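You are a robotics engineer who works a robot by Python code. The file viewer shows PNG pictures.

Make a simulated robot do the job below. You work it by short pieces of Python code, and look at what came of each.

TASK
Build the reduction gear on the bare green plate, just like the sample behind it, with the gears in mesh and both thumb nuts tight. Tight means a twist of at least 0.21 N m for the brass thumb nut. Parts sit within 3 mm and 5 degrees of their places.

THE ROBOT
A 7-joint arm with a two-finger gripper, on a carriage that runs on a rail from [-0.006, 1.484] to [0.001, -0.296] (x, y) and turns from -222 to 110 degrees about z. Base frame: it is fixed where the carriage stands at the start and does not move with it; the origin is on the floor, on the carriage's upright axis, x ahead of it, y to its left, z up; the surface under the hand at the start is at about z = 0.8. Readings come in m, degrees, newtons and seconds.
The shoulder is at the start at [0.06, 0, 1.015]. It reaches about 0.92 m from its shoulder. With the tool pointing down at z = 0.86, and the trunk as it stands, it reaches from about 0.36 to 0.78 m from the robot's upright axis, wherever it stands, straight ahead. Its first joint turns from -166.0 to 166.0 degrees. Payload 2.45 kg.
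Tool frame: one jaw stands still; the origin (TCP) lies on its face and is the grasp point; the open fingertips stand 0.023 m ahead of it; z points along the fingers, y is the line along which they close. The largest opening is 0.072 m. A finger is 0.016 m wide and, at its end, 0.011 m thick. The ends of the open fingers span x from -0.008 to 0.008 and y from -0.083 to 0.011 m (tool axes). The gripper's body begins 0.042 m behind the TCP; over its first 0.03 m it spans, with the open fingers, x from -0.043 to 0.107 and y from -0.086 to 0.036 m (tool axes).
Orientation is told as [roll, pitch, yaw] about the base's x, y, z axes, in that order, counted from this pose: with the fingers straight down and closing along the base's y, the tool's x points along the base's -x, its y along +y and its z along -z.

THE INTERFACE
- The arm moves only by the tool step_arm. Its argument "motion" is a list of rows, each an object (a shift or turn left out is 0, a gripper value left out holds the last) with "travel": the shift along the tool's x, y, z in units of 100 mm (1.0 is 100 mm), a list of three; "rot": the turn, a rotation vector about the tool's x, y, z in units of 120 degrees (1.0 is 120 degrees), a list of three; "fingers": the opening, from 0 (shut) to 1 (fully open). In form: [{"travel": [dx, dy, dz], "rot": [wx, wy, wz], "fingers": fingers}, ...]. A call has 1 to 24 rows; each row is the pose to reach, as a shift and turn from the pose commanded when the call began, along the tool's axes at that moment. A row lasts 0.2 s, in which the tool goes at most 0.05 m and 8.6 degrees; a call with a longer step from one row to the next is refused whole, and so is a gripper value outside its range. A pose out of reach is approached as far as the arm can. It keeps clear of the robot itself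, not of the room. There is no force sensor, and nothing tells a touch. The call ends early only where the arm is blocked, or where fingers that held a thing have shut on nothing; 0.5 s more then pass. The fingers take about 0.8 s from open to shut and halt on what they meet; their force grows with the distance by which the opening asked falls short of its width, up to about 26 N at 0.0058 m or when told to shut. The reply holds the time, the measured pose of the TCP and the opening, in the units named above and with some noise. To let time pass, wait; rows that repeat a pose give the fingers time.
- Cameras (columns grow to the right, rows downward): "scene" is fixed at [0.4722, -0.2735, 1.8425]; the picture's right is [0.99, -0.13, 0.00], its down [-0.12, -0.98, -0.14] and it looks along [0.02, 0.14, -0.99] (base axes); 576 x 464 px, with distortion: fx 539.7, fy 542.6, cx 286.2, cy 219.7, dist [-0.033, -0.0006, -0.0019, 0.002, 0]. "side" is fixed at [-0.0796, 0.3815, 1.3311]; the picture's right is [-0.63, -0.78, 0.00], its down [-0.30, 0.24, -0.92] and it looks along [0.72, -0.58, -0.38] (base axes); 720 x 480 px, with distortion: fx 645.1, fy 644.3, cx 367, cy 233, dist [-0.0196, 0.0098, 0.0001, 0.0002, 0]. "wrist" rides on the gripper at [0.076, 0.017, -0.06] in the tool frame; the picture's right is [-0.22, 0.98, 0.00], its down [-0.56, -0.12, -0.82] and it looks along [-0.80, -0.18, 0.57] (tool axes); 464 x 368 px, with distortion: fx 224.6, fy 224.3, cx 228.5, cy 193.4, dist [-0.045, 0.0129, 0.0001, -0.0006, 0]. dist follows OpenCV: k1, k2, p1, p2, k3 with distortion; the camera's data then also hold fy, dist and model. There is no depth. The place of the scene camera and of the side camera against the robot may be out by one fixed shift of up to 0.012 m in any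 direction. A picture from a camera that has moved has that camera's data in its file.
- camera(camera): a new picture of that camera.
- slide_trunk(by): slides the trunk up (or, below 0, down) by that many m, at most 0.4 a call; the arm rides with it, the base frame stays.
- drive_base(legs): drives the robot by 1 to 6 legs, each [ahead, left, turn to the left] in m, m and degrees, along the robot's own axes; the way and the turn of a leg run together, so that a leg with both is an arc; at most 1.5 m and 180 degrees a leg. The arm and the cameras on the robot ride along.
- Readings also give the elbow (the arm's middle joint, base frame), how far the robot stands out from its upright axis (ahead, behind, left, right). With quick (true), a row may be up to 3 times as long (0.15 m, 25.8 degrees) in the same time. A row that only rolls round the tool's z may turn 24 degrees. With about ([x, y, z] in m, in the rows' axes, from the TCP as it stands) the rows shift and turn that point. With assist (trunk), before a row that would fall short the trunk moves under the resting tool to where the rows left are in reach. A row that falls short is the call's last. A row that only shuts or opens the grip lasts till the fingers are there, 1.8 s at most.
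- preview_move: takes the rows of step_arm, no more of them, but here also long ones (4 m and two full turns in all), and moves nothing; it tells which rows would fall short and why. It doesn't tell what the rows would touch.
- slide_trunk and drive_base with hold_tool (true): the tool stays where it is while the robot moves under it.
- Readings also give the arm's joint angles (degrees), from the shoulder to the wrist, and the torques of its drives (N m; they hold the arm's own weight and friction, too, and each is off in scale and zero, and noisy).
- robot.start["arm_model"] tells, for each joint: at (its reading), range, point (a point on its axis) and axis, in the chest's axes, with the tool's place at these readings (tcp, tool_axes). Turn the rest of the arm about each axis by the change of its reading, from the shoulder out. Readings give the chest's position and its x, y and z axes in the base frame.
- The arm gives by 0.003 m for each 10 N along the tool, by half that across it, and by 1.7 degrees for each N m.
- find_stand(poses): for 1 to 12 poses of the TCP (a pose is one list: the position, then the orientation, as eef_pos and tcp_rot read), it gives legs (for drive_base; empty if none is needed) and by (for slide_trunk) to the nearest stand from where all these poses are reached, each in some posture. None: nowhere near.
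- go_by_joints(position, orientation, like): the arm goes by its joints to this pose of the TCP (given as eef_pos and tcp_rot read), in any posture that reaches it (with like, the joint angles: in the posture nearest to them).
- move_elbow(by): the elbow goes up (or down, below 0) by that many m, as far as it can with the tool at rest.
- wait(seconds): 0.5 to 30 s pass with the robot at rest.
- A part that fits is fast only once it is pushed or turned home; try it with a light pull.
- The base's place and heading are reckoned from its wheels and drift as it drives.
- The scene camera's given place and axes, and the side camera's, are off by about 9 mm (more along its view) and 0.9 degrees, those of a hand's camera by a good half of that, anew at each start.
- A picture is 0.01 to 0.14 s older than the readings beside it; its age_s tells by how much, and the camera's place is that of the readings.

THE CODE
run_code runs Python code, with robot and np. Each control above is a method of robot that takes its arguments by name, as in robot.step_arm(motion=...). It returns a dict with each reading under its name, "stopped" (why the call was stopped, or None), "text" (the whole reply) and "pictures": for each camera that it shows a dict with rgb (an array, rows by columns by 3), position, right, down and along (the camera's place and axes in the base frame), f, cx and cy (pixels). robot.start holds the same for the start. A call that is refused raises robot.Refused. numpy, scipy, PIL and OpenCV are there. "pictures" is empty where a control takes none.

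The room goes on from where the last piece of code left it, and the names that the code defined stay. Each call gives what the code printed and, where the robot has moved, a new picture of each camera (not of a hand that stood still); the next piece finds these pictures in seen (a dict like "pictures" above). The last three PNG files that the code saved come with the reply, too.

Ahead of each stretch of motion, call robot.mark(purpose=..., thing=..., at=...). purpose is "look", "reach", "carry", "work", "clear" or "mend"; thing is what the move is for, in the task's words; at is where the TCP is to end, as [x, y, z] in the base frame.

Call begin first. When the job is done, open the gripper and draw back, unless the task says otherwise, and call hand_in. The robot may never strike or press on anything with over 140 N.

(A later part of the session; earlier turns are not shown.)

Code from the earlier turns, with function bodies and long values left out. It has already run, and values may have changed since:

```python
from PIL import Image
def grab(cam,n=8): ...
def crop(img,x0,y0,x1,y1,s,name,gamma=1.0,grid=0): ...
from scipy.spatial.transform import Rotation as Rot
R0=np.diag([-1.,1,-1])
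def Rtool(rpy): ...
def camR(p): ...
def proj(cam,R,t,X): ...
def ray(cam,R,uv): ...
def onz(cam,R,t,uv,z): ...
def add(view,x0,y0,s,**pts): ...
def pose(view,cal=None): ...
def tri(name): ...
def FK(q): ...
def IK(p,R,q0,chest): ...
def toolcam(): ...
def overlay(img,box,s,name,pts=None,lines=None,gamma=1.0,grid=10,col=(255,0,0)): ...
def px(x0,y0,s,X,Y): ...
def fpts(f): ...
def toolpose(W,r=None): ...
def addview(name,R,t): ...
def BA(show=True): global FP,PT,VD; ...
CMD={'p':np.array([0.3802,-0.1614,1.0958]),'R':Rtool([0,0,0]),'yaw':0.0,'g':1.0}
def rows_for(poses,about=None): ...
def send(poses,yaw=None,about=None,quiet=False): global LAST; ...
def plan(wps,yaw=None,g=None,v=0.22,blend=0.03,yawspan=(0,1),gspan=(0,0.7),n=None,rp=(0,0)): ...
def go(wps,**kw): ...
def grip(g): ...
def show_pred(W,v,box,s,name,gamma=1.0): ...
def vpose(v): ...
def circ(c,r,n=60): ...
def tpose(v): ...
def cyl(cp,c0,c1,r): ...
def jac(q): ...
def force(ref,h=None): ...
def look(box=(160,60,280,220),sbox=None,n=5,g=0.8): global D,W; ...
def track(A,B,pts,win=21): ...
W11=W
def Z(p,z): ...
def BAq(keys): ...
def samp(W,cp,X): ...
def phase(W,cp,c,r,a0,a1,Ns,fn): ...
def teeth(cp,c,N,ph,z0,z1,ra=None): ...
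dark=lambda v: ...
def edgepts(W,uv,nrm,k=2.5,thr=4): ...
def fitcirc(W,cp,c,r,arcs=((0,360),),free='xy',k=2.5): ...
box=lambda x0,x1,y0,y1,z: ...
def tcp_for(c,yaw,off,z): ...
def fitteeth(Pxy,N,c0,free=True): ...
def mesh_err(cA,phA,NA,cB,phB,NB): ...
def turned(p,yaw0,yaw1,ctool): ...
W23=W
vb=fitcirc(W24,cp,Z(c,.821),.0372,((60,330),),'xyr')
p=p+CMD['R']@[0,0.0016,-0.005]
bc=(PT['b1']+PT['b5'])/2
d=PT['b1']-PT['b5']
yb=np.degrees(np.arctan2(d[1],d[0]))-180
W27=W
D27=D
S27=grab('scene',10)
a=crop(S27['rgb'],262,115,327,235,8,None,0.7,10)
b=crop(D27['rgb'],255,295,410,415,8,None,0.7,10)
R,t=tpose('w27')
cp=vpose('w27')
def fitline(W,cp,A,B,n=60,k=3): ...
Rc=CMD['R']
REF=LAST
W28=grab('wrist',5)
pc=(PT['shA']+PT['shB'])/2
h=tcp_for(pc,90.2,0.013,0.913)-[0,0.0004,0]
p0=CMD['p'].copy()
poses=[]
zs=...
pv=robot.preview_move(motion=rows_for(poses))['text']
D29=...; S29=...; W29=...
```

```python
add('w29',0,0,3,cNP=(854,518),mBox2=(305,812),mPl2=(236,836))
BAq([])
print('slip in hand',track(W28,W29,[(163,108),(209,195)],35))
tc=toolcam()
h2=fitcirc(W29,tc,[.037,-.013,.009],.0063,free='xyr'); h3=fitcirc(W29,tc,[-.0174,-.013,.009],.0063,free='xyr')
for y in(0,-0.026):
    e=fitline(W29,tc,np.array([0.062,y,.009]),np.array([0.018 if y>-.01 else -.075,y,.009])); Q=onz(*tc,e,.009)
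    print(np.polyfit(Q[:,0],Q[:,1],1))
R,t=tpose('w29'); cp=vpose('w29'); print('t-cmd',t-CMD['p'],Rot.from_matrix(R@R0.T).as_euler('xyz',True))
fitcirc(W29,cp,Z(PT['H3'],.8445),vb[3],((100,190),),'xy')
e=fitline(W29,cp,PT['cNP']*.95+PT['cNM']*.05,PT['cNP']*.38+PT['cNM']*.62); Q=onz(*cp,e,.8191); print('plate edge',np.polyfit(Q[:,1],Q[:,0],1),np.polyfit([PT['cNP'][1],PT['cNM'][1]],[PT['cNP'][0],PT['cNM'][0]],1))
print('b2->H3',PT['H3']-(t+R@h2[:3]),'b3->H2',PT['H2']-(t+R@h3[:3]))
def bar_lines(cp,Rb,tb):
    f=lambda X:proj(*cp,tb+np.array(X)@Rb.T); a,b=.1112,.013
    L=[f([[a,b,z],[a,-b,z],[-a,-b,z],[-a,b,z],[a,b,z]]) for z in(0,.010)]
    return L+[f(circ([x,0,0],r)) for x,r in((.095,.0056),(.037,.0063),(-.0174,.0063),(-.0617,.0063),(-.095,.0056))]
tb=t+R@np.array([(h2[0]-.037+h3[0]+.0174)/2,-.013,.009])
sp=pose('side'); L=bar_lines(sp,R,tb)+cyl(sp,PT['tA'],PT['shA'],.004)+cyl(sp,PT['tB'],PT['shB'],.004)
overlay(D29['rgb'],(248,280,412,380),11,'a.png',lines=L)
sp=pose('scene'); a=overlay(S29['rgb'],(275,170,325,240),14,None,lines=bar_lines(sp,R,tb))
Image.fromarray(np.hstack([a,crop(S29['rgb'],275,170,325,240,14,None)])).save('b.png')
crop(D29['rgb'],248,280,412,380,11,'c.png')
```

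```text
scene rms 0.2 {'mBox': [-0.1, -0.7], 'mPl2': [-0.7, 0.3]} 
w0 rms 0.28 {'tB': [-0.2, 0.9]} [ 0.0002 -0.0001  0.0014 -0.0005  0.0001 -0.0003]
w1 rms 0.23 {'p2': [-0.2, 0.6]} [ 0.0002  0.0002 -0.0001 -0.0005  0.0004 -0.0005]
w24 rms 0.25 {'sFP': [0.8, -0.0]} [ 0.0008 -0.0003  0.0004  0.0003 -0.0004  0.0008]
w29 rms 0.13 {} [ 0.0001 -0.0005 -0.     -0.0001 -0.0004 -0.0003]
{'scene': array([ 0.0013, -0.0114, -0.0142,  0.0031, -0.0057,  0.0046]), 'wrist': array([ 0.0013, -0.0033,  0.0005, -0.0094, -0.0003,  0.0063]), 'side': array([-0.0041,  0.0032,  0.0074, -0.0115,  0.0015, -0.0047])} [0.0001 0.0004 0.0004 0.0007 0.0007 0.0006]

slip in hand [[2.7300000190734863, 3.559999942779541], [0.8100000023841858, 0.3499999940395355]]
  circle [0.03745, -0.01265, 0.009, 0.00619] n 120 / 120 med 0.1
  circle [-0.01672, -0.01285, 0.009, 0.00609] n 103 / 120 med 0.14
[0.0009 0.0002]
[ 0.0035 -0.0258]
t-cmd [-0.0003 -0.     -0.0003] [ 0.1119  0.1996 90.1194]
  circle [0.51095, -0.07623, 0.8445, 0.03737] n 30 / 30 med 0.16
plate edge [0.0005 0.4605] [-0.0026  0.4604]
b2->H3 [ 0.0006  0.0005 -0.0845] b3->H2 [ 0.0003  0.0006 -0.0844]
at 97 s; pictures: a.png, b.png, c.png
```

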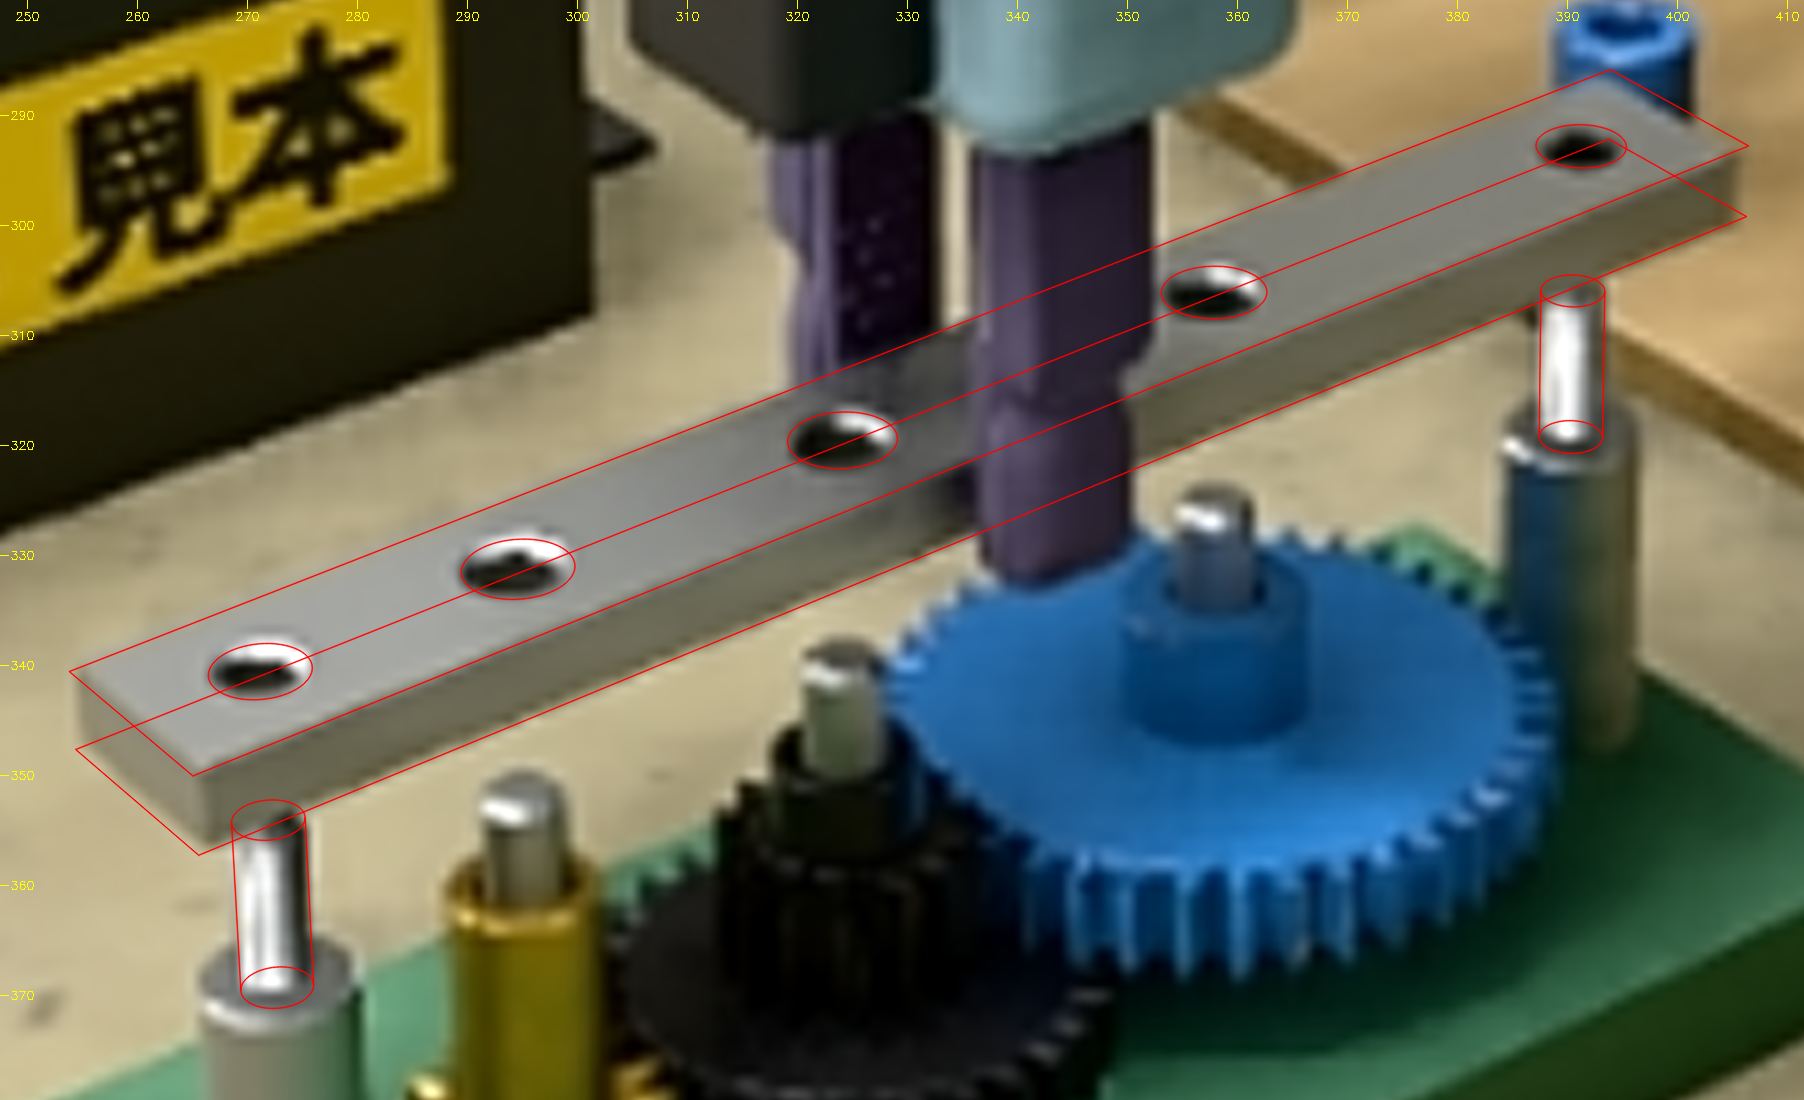

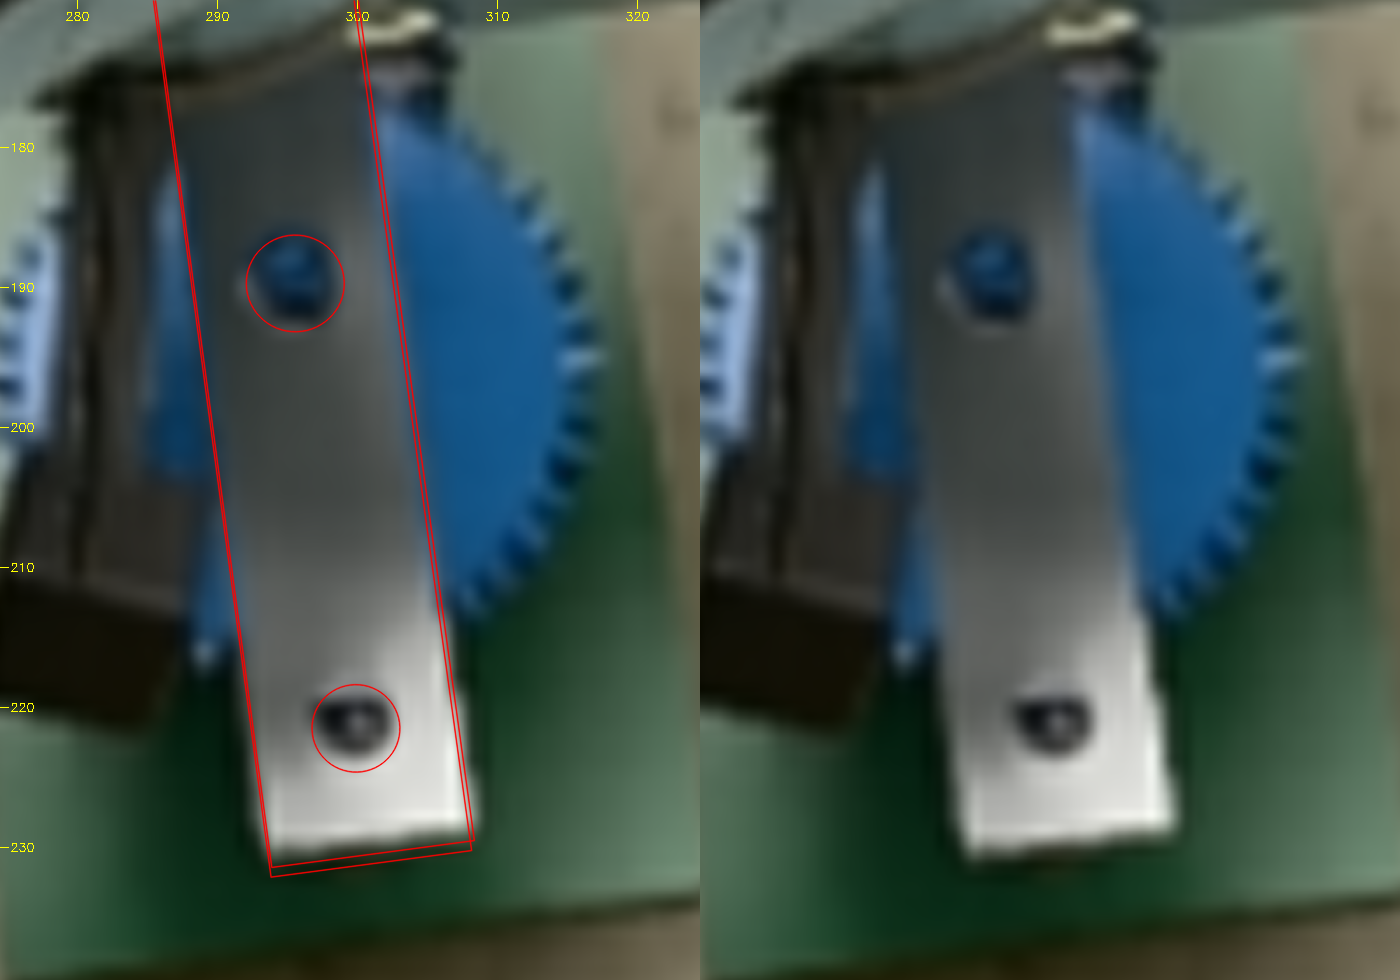

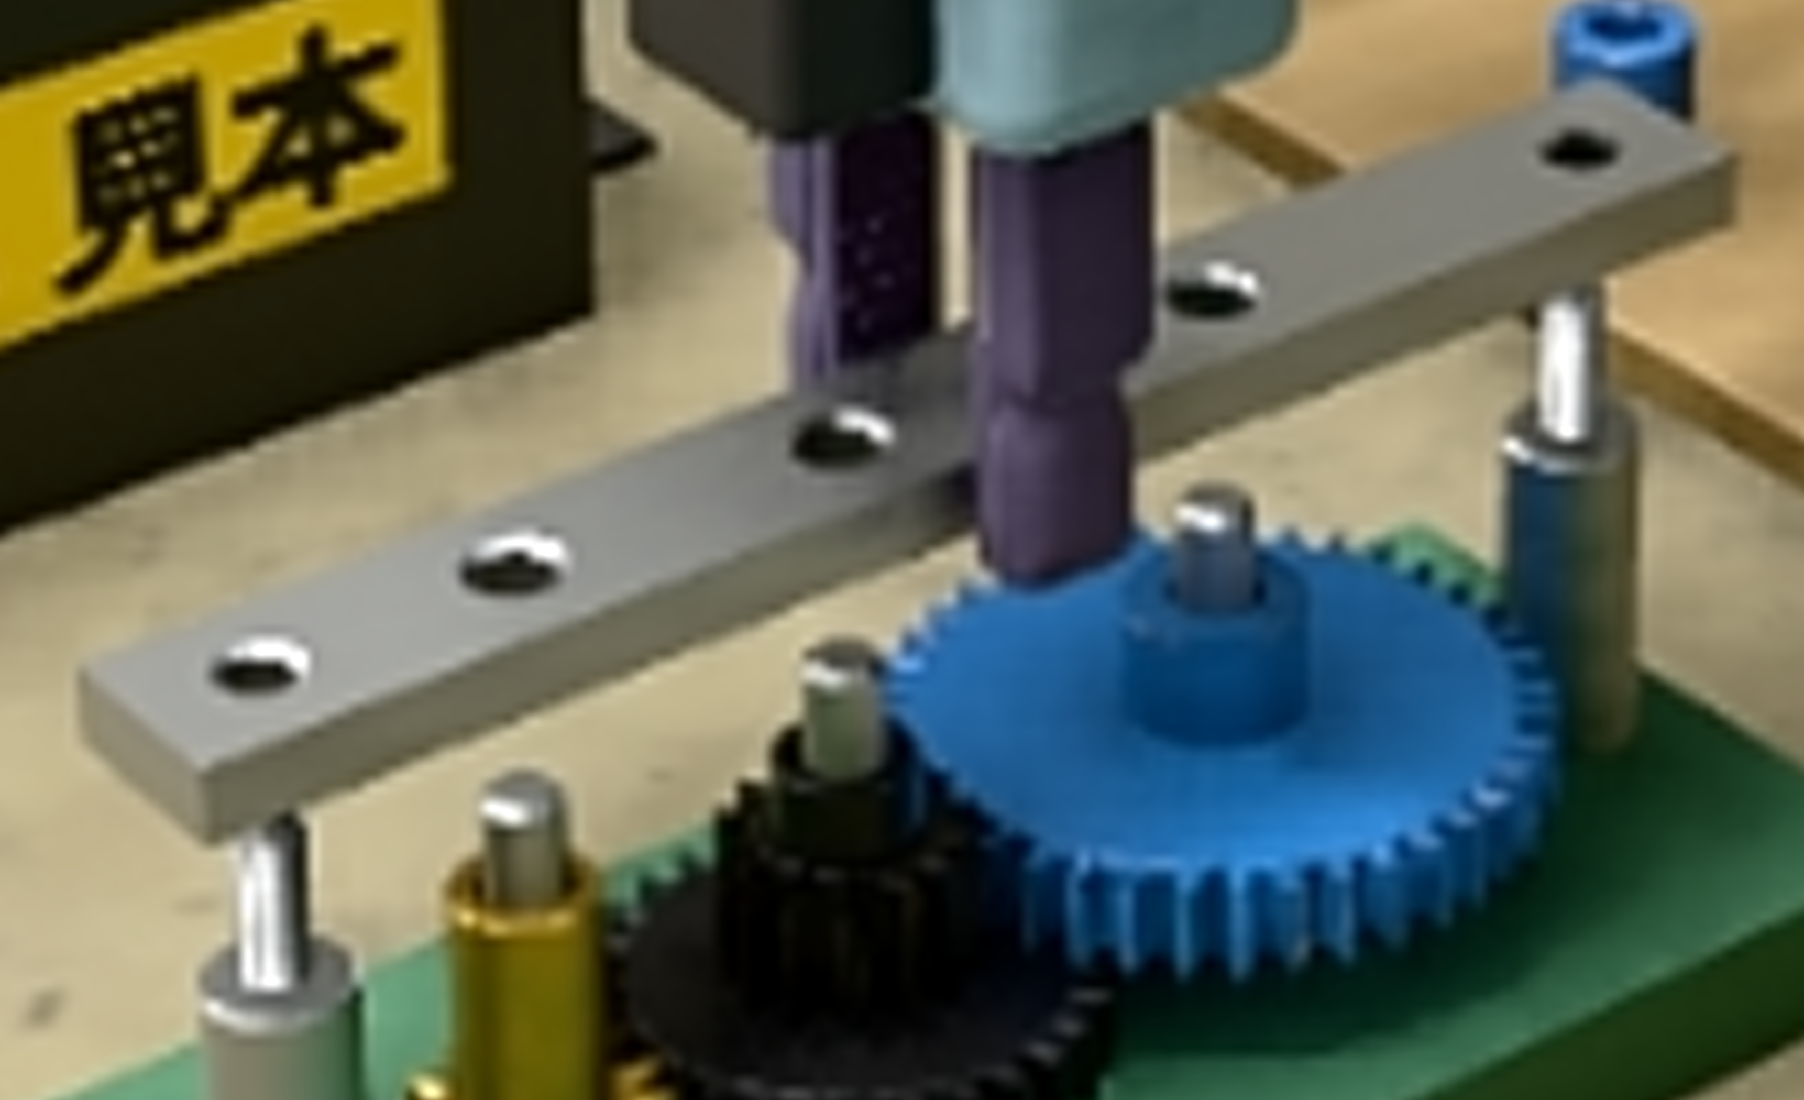

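```python
REF=LAST
h=CMD['p']+[0.0007,0.0001,0]
go([Z(h,0.907),Z(h,0.897)],v=0.03,blend=0.002); F=force(REF)
if F[2]<3.5:
    go([Z(h,0.888)],v=0.025); F=force(REF)
    if F[2]<5:
        go([Z(h,0.8795)],v=0.025); F=force(REF)
look((100,60,280,220),sbox=(250,295,410,415),n=6,g=0.9); W30=W; D30=D
```

```text
t 97.7 cmd [ 0.498  -0.0385  0.897 ] err mm [-0.4 -1.2  0.6] [-0.2 -1.  -1.7] rot err [-0.18  0.11 -0.12] w 0.0249 
   q [-1.3, 36.3, 25.5, 113.3, -36.7, 41.9, -57.2] tau [0.62, -14.03, 5.21, -7.04, -0.1, -0.13, -0.07] trunk [0.0022, -0.1987, 1.0152]
   F on tool [ 0.2  0.3 -1.9] dtau [ 0.81 -0.22  1.03 -0.71 -0.16  0.21 -0.01]
t 98.5 cmd [ 0.498  -0.0385  0.888 ] err mm [0.5 1.1 0.3] [ 0.6  0.  -1.1] rot err [-0.13  0.14 -0.09] w 0.0249 
   q [-1.8, 37.3, 24.9, 113.5, -37.0, 40.5, -56.2] tau [-0.2, -14.14, 4.13, -6.04, -0.11, -0.38, -0.01] trunk [0.0022, -0.1987, 1.0152]
   F on tool [-0.1  0.3 -0.3] dtau [-0.01 -0.33 -0.05  0.29 -0.17 -0.04  0.05]
t 99.2 cmd [ 0.498  -0.0385  0.8795] err mm [-0.3 -0.4  4.6] [0.4 0.1 3.3] rot err [-0.25 -0.03 -0.22] w 0.0249 
   q [-2.2, 37.8, 24.3, 113.7, -37.3, 39.5, -55.4] tau [-0.3, -11.4, 3.33, -4.0, -0.18, -0.61, 0.0] trunk [0.0019, -0.1988, 1.015]
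   F on tool [-0.5  0.2  7.2] dtau [-0.11  2.41 -0.85  2.33 -0.24 -0.27  0.06]
at 99 s; pictures: scene, wrist, side
```

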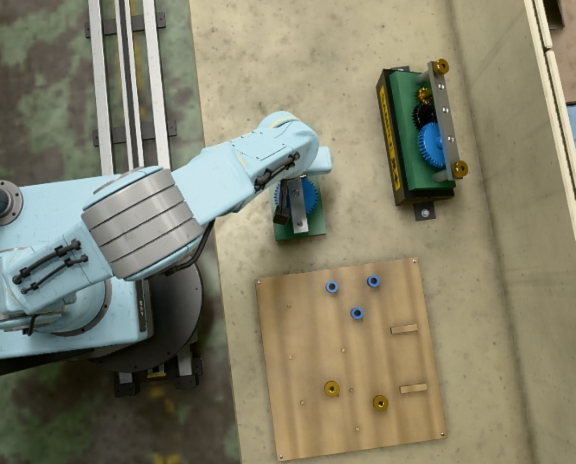

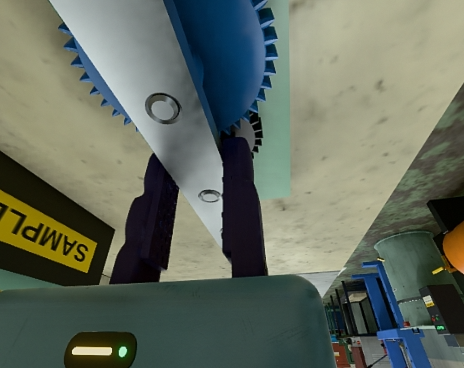

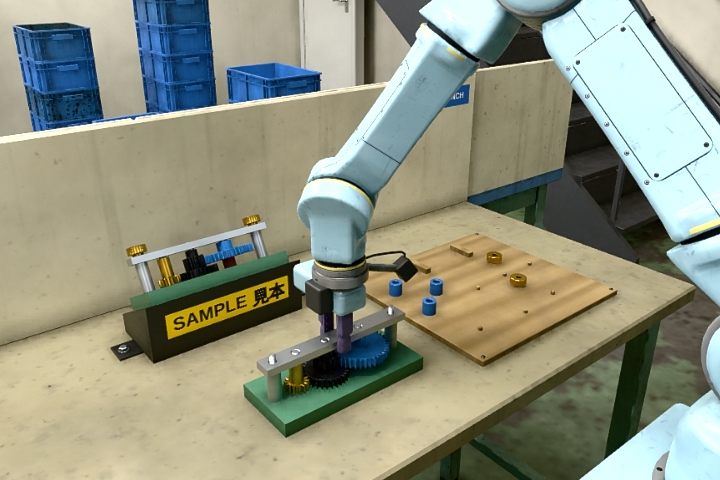

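```python
sp=pose('side'); Rb=Rtool([0,0,90.2]); L=bar_lines(sp,Rb,Z(pc,.8722))
a=overlay(D30['rgb'],(248,298,412,390),10,None,lines=L); Image.fromarray(a).save('a.png')
crop(D30['rgb'],248,298,412,405,10,'b.png',0.8)
crop(W30['rgb'],130,80,240,215,8,'c.png')
print(track(W29,W30,[(209,195),(163,108)],41))
print(onz(*pose('side'),px(248,280,11,260,668),0.9037))
```

```text
[[-0.05000000074505806, -0.3100000023841858], [-0.1599999964237213, 0.28999999165534973]]
[[0.5098 0.0558 0.9037]]
at 99 s; pictures: a.png, b.png, c.png
```

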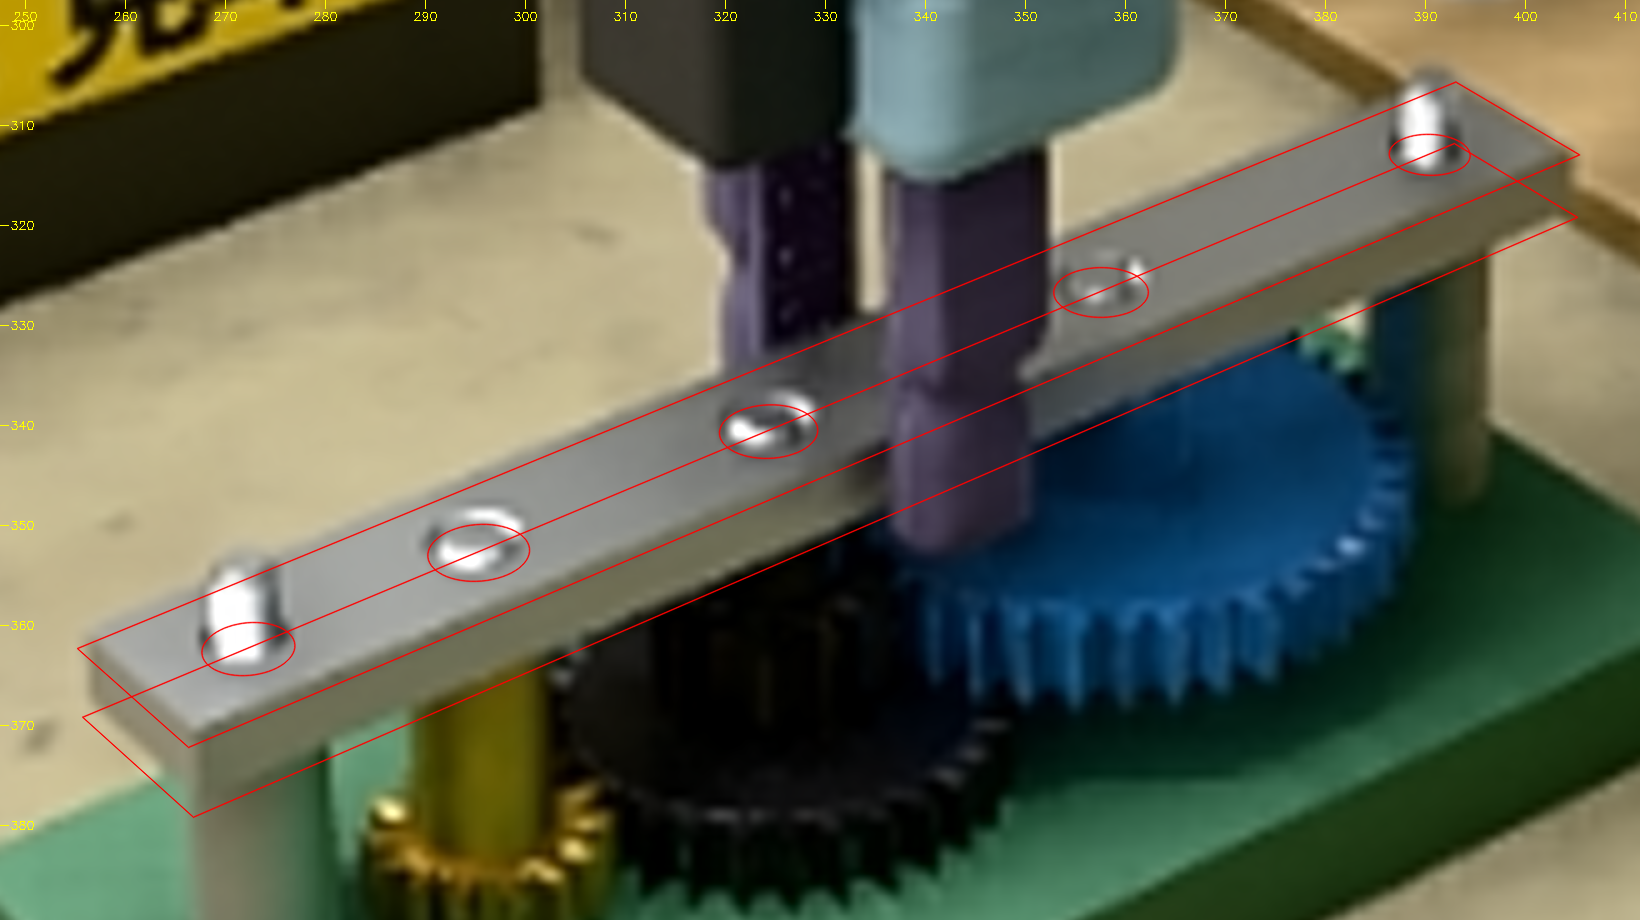

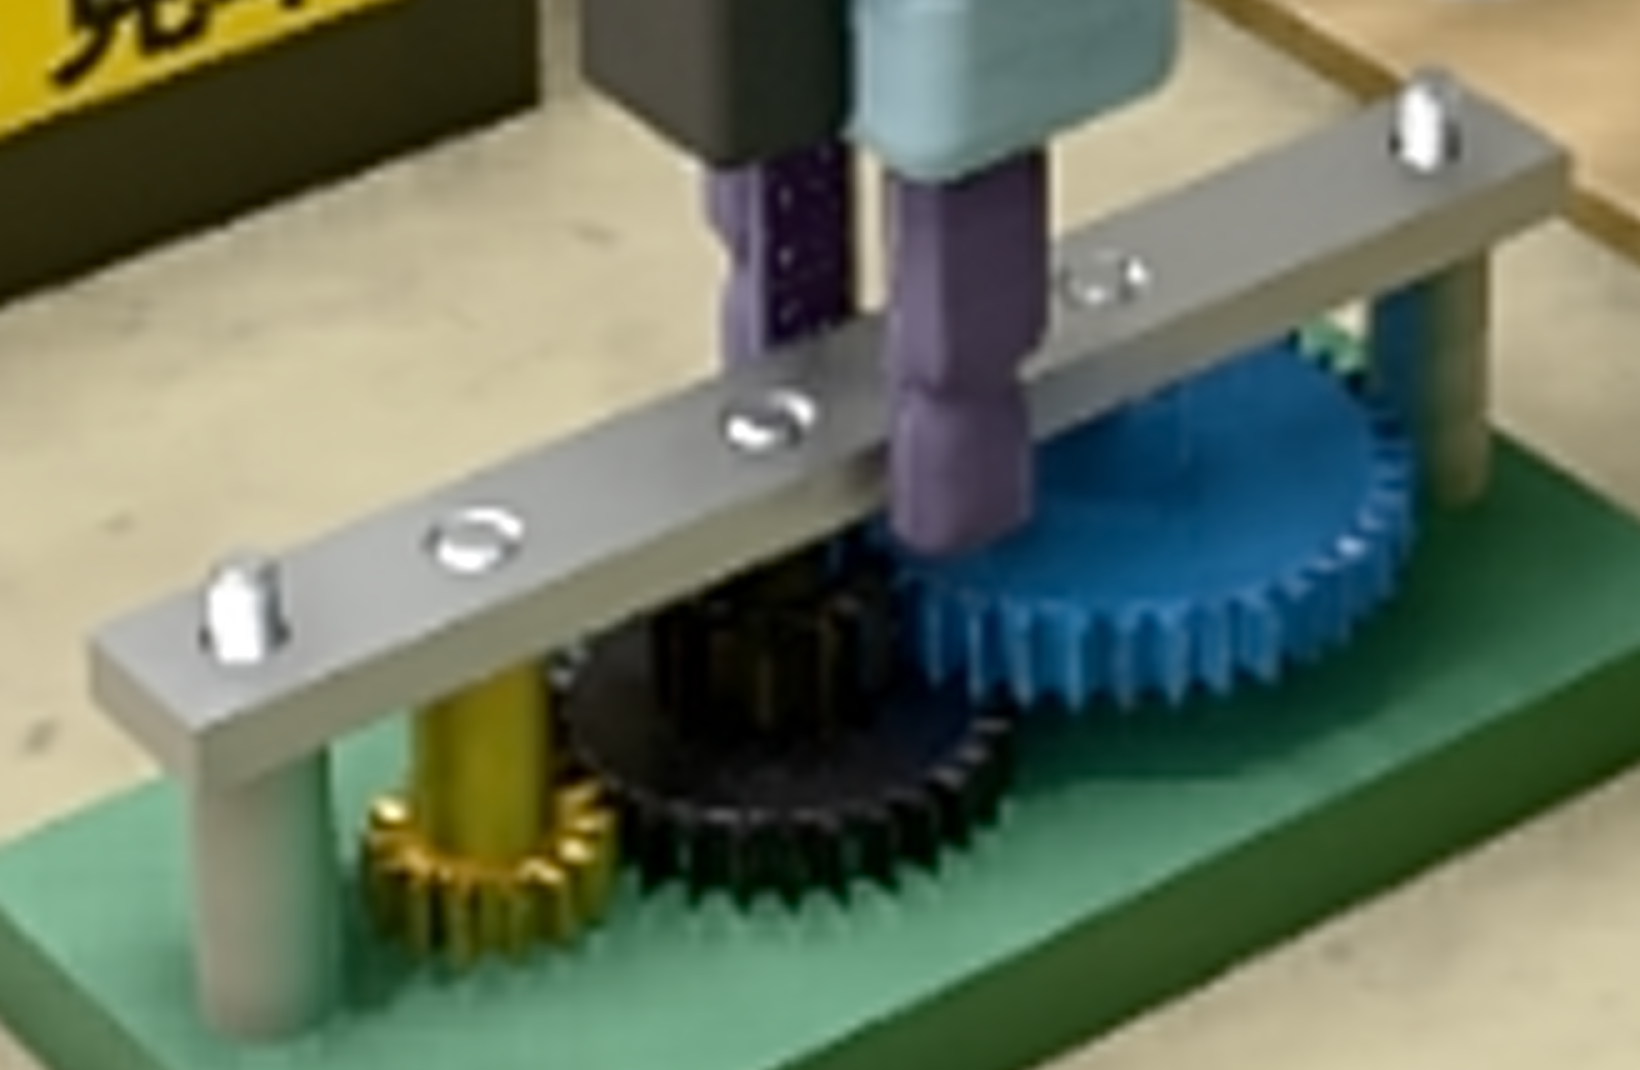

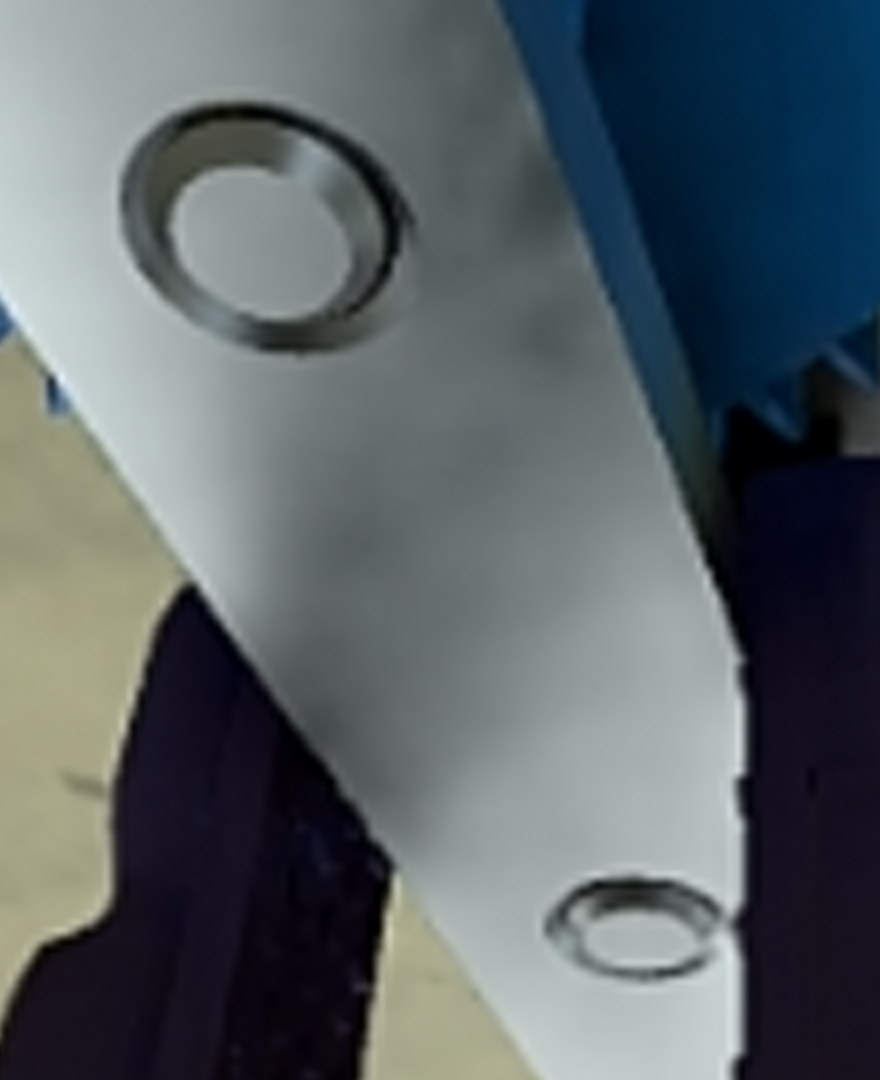

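```python
robot.mark(purpose="clear",thing="bridge bar",at=[0.496,-0.0385,0.935])
p=Z(CMD['p'],0.8825)
send([(p,CMD['R'],0.56)])
p=p+CMD['R']@[0,0.002,-0.005]
h=tcp_for(PT['nut1'],90.2,0.018,0.862)-[0,0.0004,0]
robot.mark(purpose="reach",thing="first brass thumb nut",at=tcp_for(PT['nut1'],90.2,0.014,0.838).tolist())
go([p,Z(p,0.94),Z(h,0.925),h],v=0.22,blend=[0.003,0.02,0.035])
def look(box=(160,60,280,220),sbox=None,n=5,g=0.8):
    global W,D
    W=grab('wrist',n); D=grab('side',n)
    if sbox is None:
        u=proj(*pose('side'),CMD['p']+CMD['R']@[0,-.014,0.022])[0].astype(int); sbox=(u[0]-32,u[1]-35,u[0]+32,u[1]+35)
    sbox=tuple(int(a) for a in sbox)
    a=crop(W['rgb'],*box,840//(box[3]-box[1]),None,g,10); b=crop(D['rgb'],*sbox,840//(sbox[3]-sbox[1]),None,g,10)
    h=min(len(a),len(b)); Image.fromarray(np.hstack([a[:h],b[:h]])).save('a.png')
look((130,70,270,190),n=8,g=0.9); W31=W; addview('w31',LAST['mR'],LAST['mt']); D31=D; S31=grab('scene',10)
show_pred(W31,'w31',(0,0,464,280),3,'b.png',0.8)
print('bridge settle px',track(D30,D31,[(259,366),(280,368),(402,315),(375,326)],11))
a=crop(S31['rgb'],262,112,327,242,7,None,0.9,10); b=crop(D31['rgb'],250,290,410,420,7,None,0.8,10); Image.fromarray(np.hstack([a,b])).save('c.png')
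```

```text
t 100.0 cmd [ 0.498  -0.0385  0.8825] err mm [-0.4 -0.3  1.2] [0.3 0.2 0. ] rot err [-0.24 -0.04 -0.21] w 0.0405 
   q [-2.2, 37.8, 24.3, 113.8, -37.3, 39.4, -55.3] tau [0.42, -14.17, 4.55, -6.08, 0.0, -0.07, -0.14] trunk [0.0022, -0.1986, 1.0147]
t 103.7 cmd [ 0.5119 -0.4398  0.862 ] err mm [ 1.4  0.4 -0.3] [ 1.5 -0.2 -0.8] rot err [-0.19 -0.13 -0.23] w 0.0405 
   q [43.7, 44.0, 22.4, 104.4, -37.5, 42.6, -106.5] tau [0.14, -15.83, 4.5, -5.51, -0.03, -0.32, -0.07] trunk [0.0009, -0.1998, 1.0144]
{'b1': [320.0, 762.0], 'b2': [209.0, 700.0], 'b3': [52.0, 613.0], 'black': [358.0, 693.0], 'blue': [902.0, 754.0], 'cFM': [717.0, 819.0], 'cNM': [907.0, 805.0], 'dNM': [900.0, 769.0], 'nut1': [590.0, 410.0], 'nut2': [18.0, 331.0], 'p1': [563.0, 583.0], 'p2': [396.0, 370.0], 'p3': [912.0, 202.0], 'red': [936.0, 599.0], 'sFP': [373.0, 778.0], 'sNP': [1013.0, 725.0]}
bridge settle px [[0.03999999910593033, 0.009999999776482582], [-0.05999999865889549, -0.019999999552965164], [-0.8600000143051147, 0.1599999964237213], [2.9000000953674316, 4.179999828338623]]
at 104 s; pictures: scene, wrist, side, a.png, b.png, c.png
```

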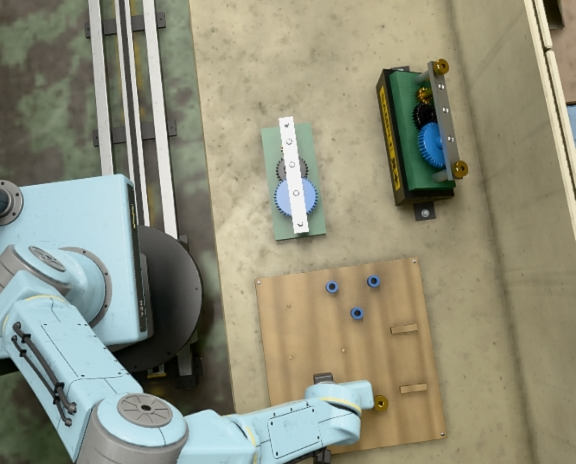

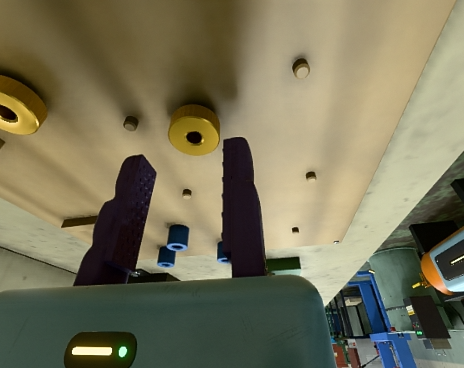

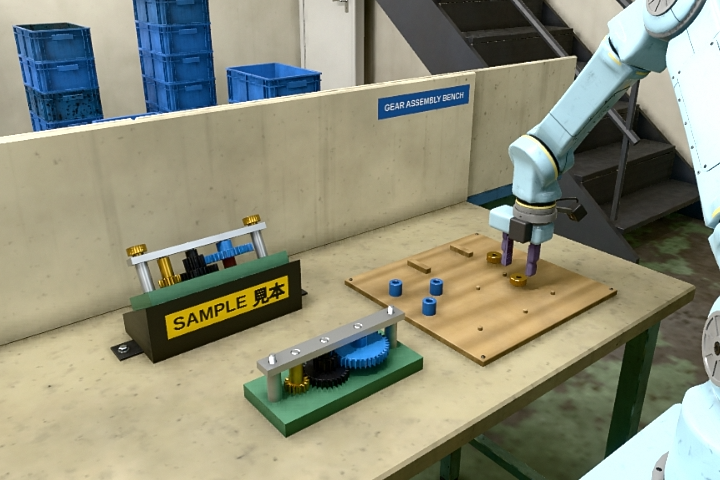

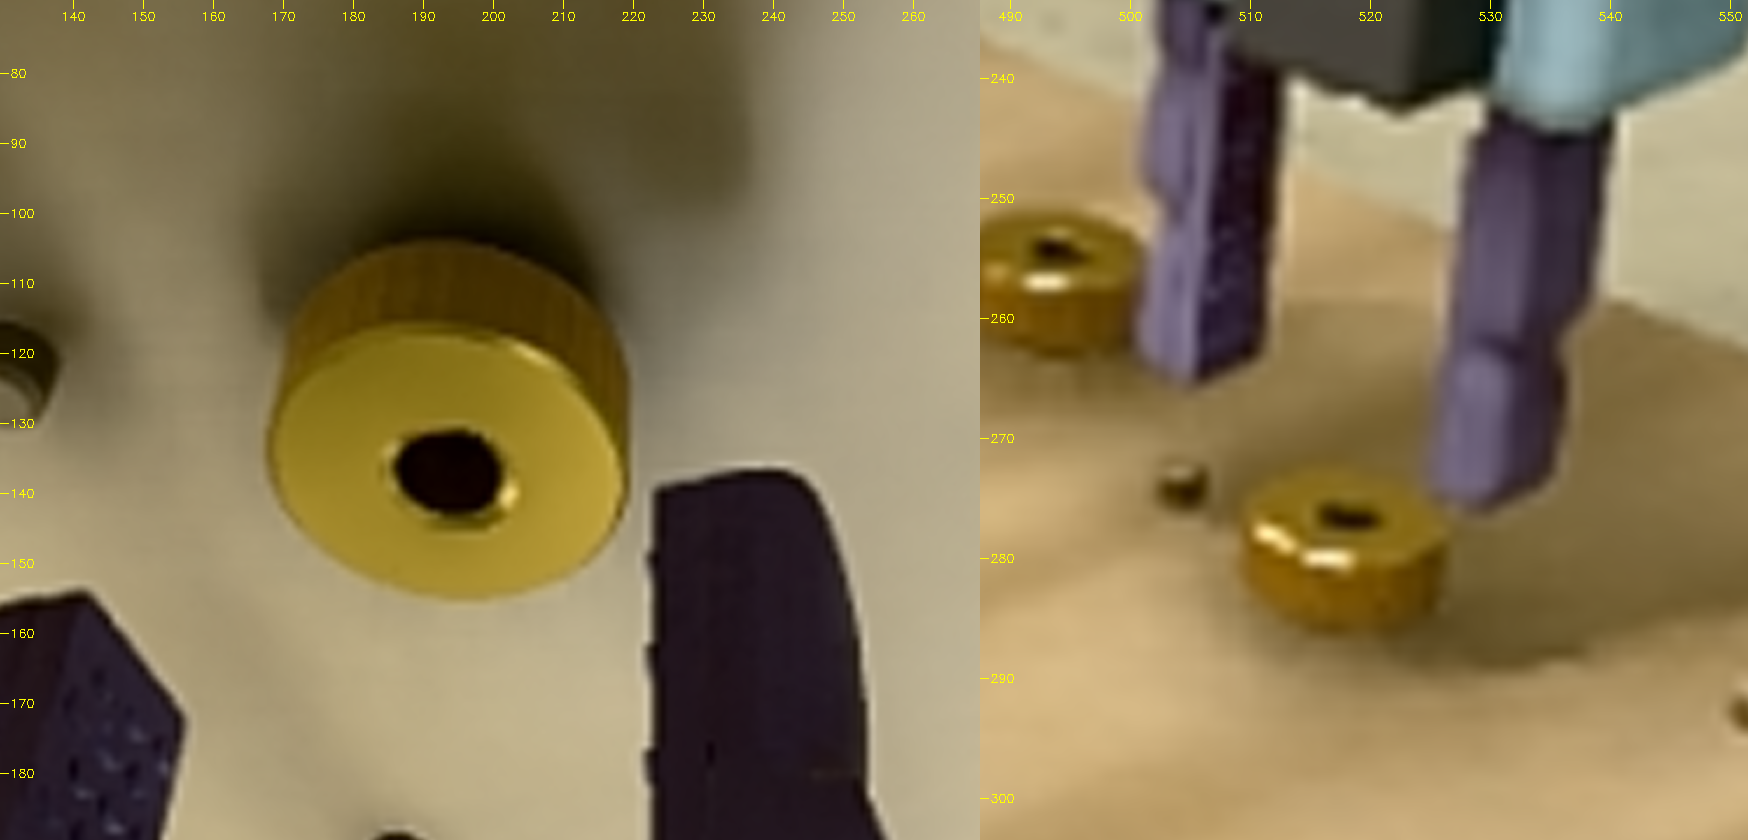

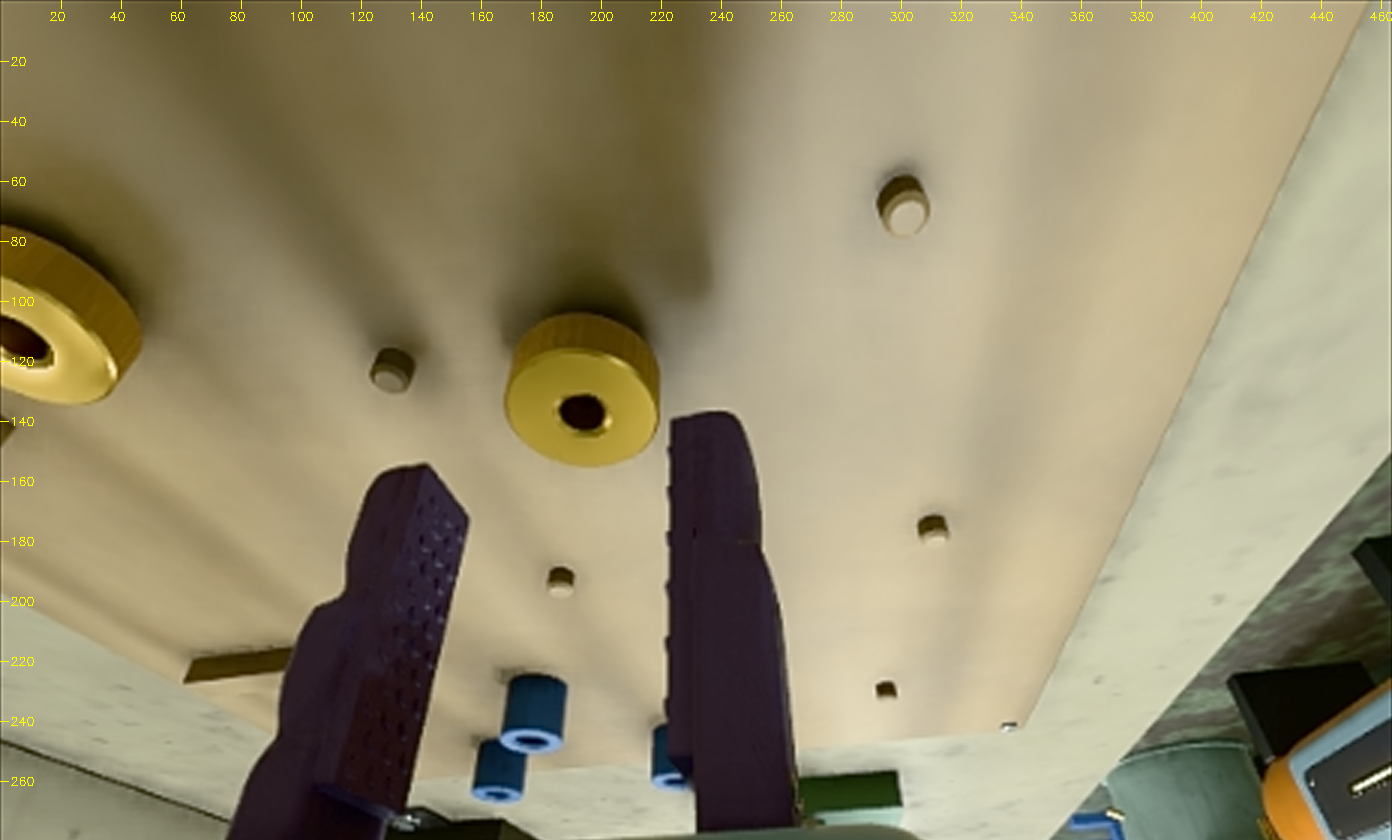

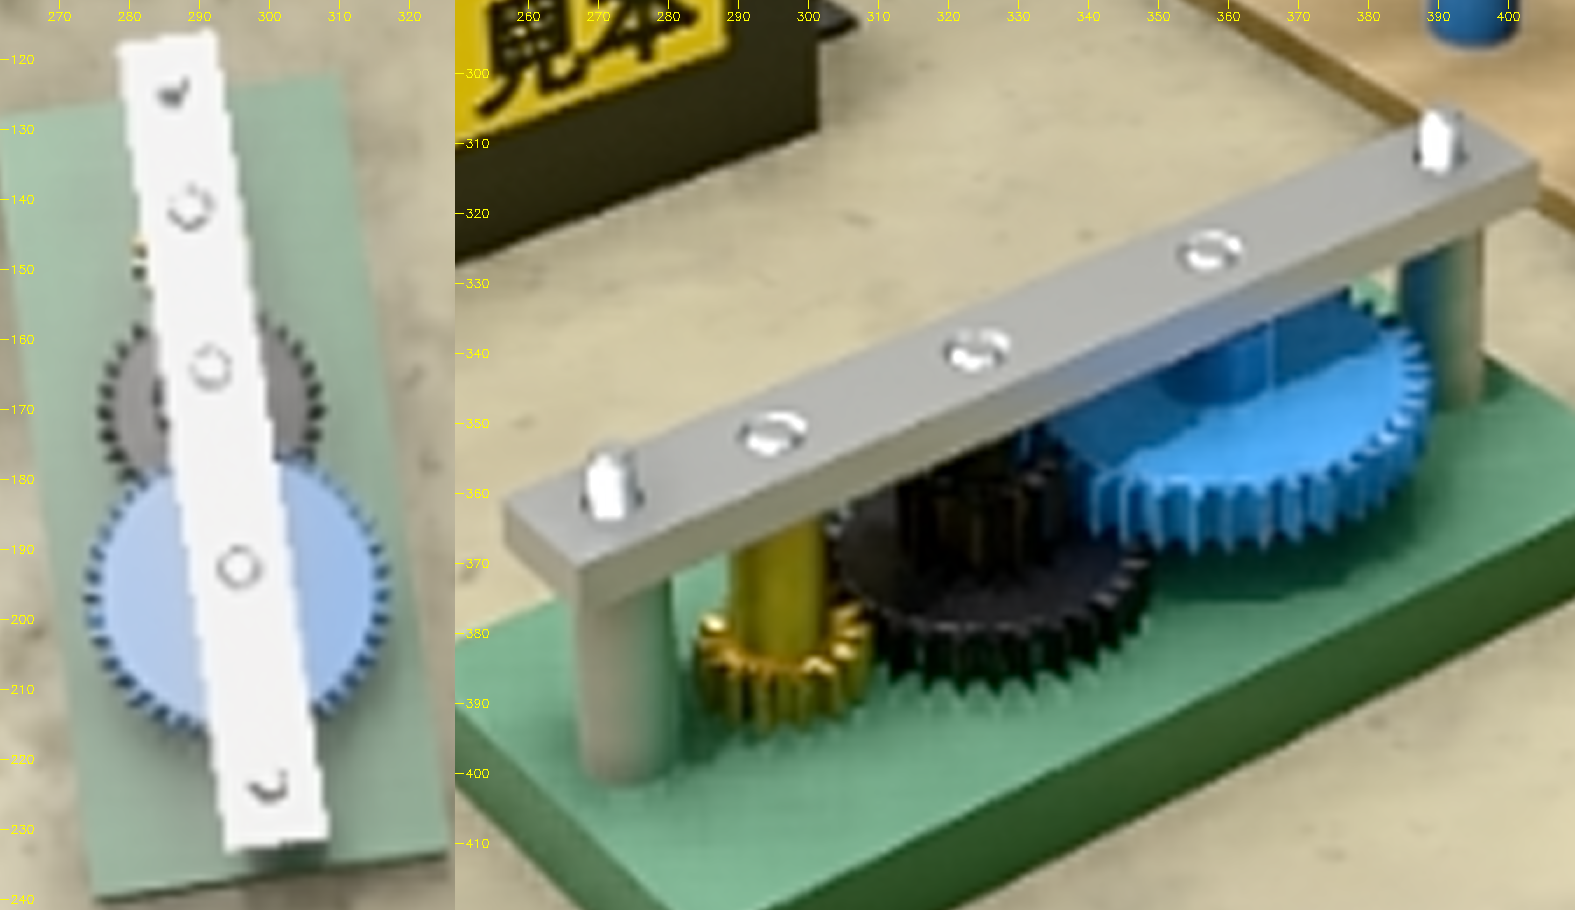

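```python
add('w31',0,0,3,p1=(560,588),p2=(389,380),p3=(907,217),sNP=(1008,727),cNM=(902,806),dNM=(897,771)); add('w31',130,70,7,nut1=(449,479))
BAq(['nut1','nut2','tA','tB','shA','shB'])
R,t=tpose('w31'); cp=vpose('w31'); c=PT['nut1']; print('nut in tool',R.T@(c-t),'t-cmd',t-CMD['p'],Rot.from_matrix(R@R0.T).as_euler('xyz',True))
vn=fitcirc(W31,cp,c-[0,0,.0005],.014,((-20,170),),'xyr'); print(R.T@(vn[:3]-t))
fitcirc(W31,cp,Z(vn,.813),vn[3],((190,320),),'z')
a=overlay(W31['rgb'],(160,95,230,165),12,None,lines=cyl(cp,c,c-[0,0,.011],.014))
cp=pose('w23'); L=[proj(*cp,circ(Z(PT['shA'],z),r)) for z,r in((.8632,.0093),(.8622,.010),(.8845,.0028),(.8833,.004))]
b=overlay(W23['rgb'],(195,92,270,176),10,None,lines=L,gamma=1.8); Image.fromarray(np.hstack([a,b])).save('a.png')
crop(W11['rgb'],370,120,450,205,12,'b.png',1.3,10)
```

```text
scene rms 0.21 {'mBox': [-0.1, -0.7], 'mPl2': [-0.6, 0.3]} 
w0 rms 0.27 {'tB': [-0.3, 0.9]} [ 0.0002 -0.0001  0.0013 -0.0006  0.0002 -0.0003]
w1 rms 0.23 {'p2': [-0.1, 0.7]} [ 0.0002  0.0001 -0.0002 -0.0006  0.0004 -0.0005]
w24 rms 0.27 {'sFP': [0.8, -0.1]} [ 0.001  -0.0003  0.0004  0.0001 -0.0004  0.0007]
w31 rms 0.22 {} [-0.0011 -0.0005 -0.0006  0.0006  0.0006  0.0008]
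{'scene': array([ 0.0005, -0.0112, -0.0139,  0.0034, -0.005 ,  0.004 ]), 'wrist': array([ 0.0013, -0.0033,  0.0003, -0.0101,  0.0003,  0.006 ]), 'side': array([-0.0036,  0.0035,  0.0074, -0.011 ,  0.0008, -0.0048])} [0.0001 0.0004 0.0004 0.0007 0.0007 0.0006]
nut1 [ 0.5302 -0.4402  0.8241] [0.0003 0.0003 0.0005]
nut2 [ 0.6162 -0.4775  0.824 ] [0.0003 0.0003 0.0005]
shA [0.5097 0.0564 0.8625] [0.0003 0.0003 0.0005]
shB [ 0.5103 -0.1335  0.8626] [0.0002 0.0003 0.0005]
tA [0.5098 0.0561 0.8844] [0.0003 0.0003 0.0005]
tB [ 0.5104 -0.1333  0.8838] [0.0002 0.0003 0.0005]

nut in tool [-0.0001 -0.0179  0.0368] t-cmd [ 0.0003 -0.0004 -0.0012] [-0.0961  0.1591 90.0157]
  circle [0.53011, -0.44054, 0.82357, 0.01423] n 64 / 64 med 0.11
[ 0.0003 -0.0178  0.0373]
  circle [0.53011, -0.44054, 0.81437, 0.01423] n 44 / 44 med 0.15
at 104 s; pictures: a.png, b.png
```

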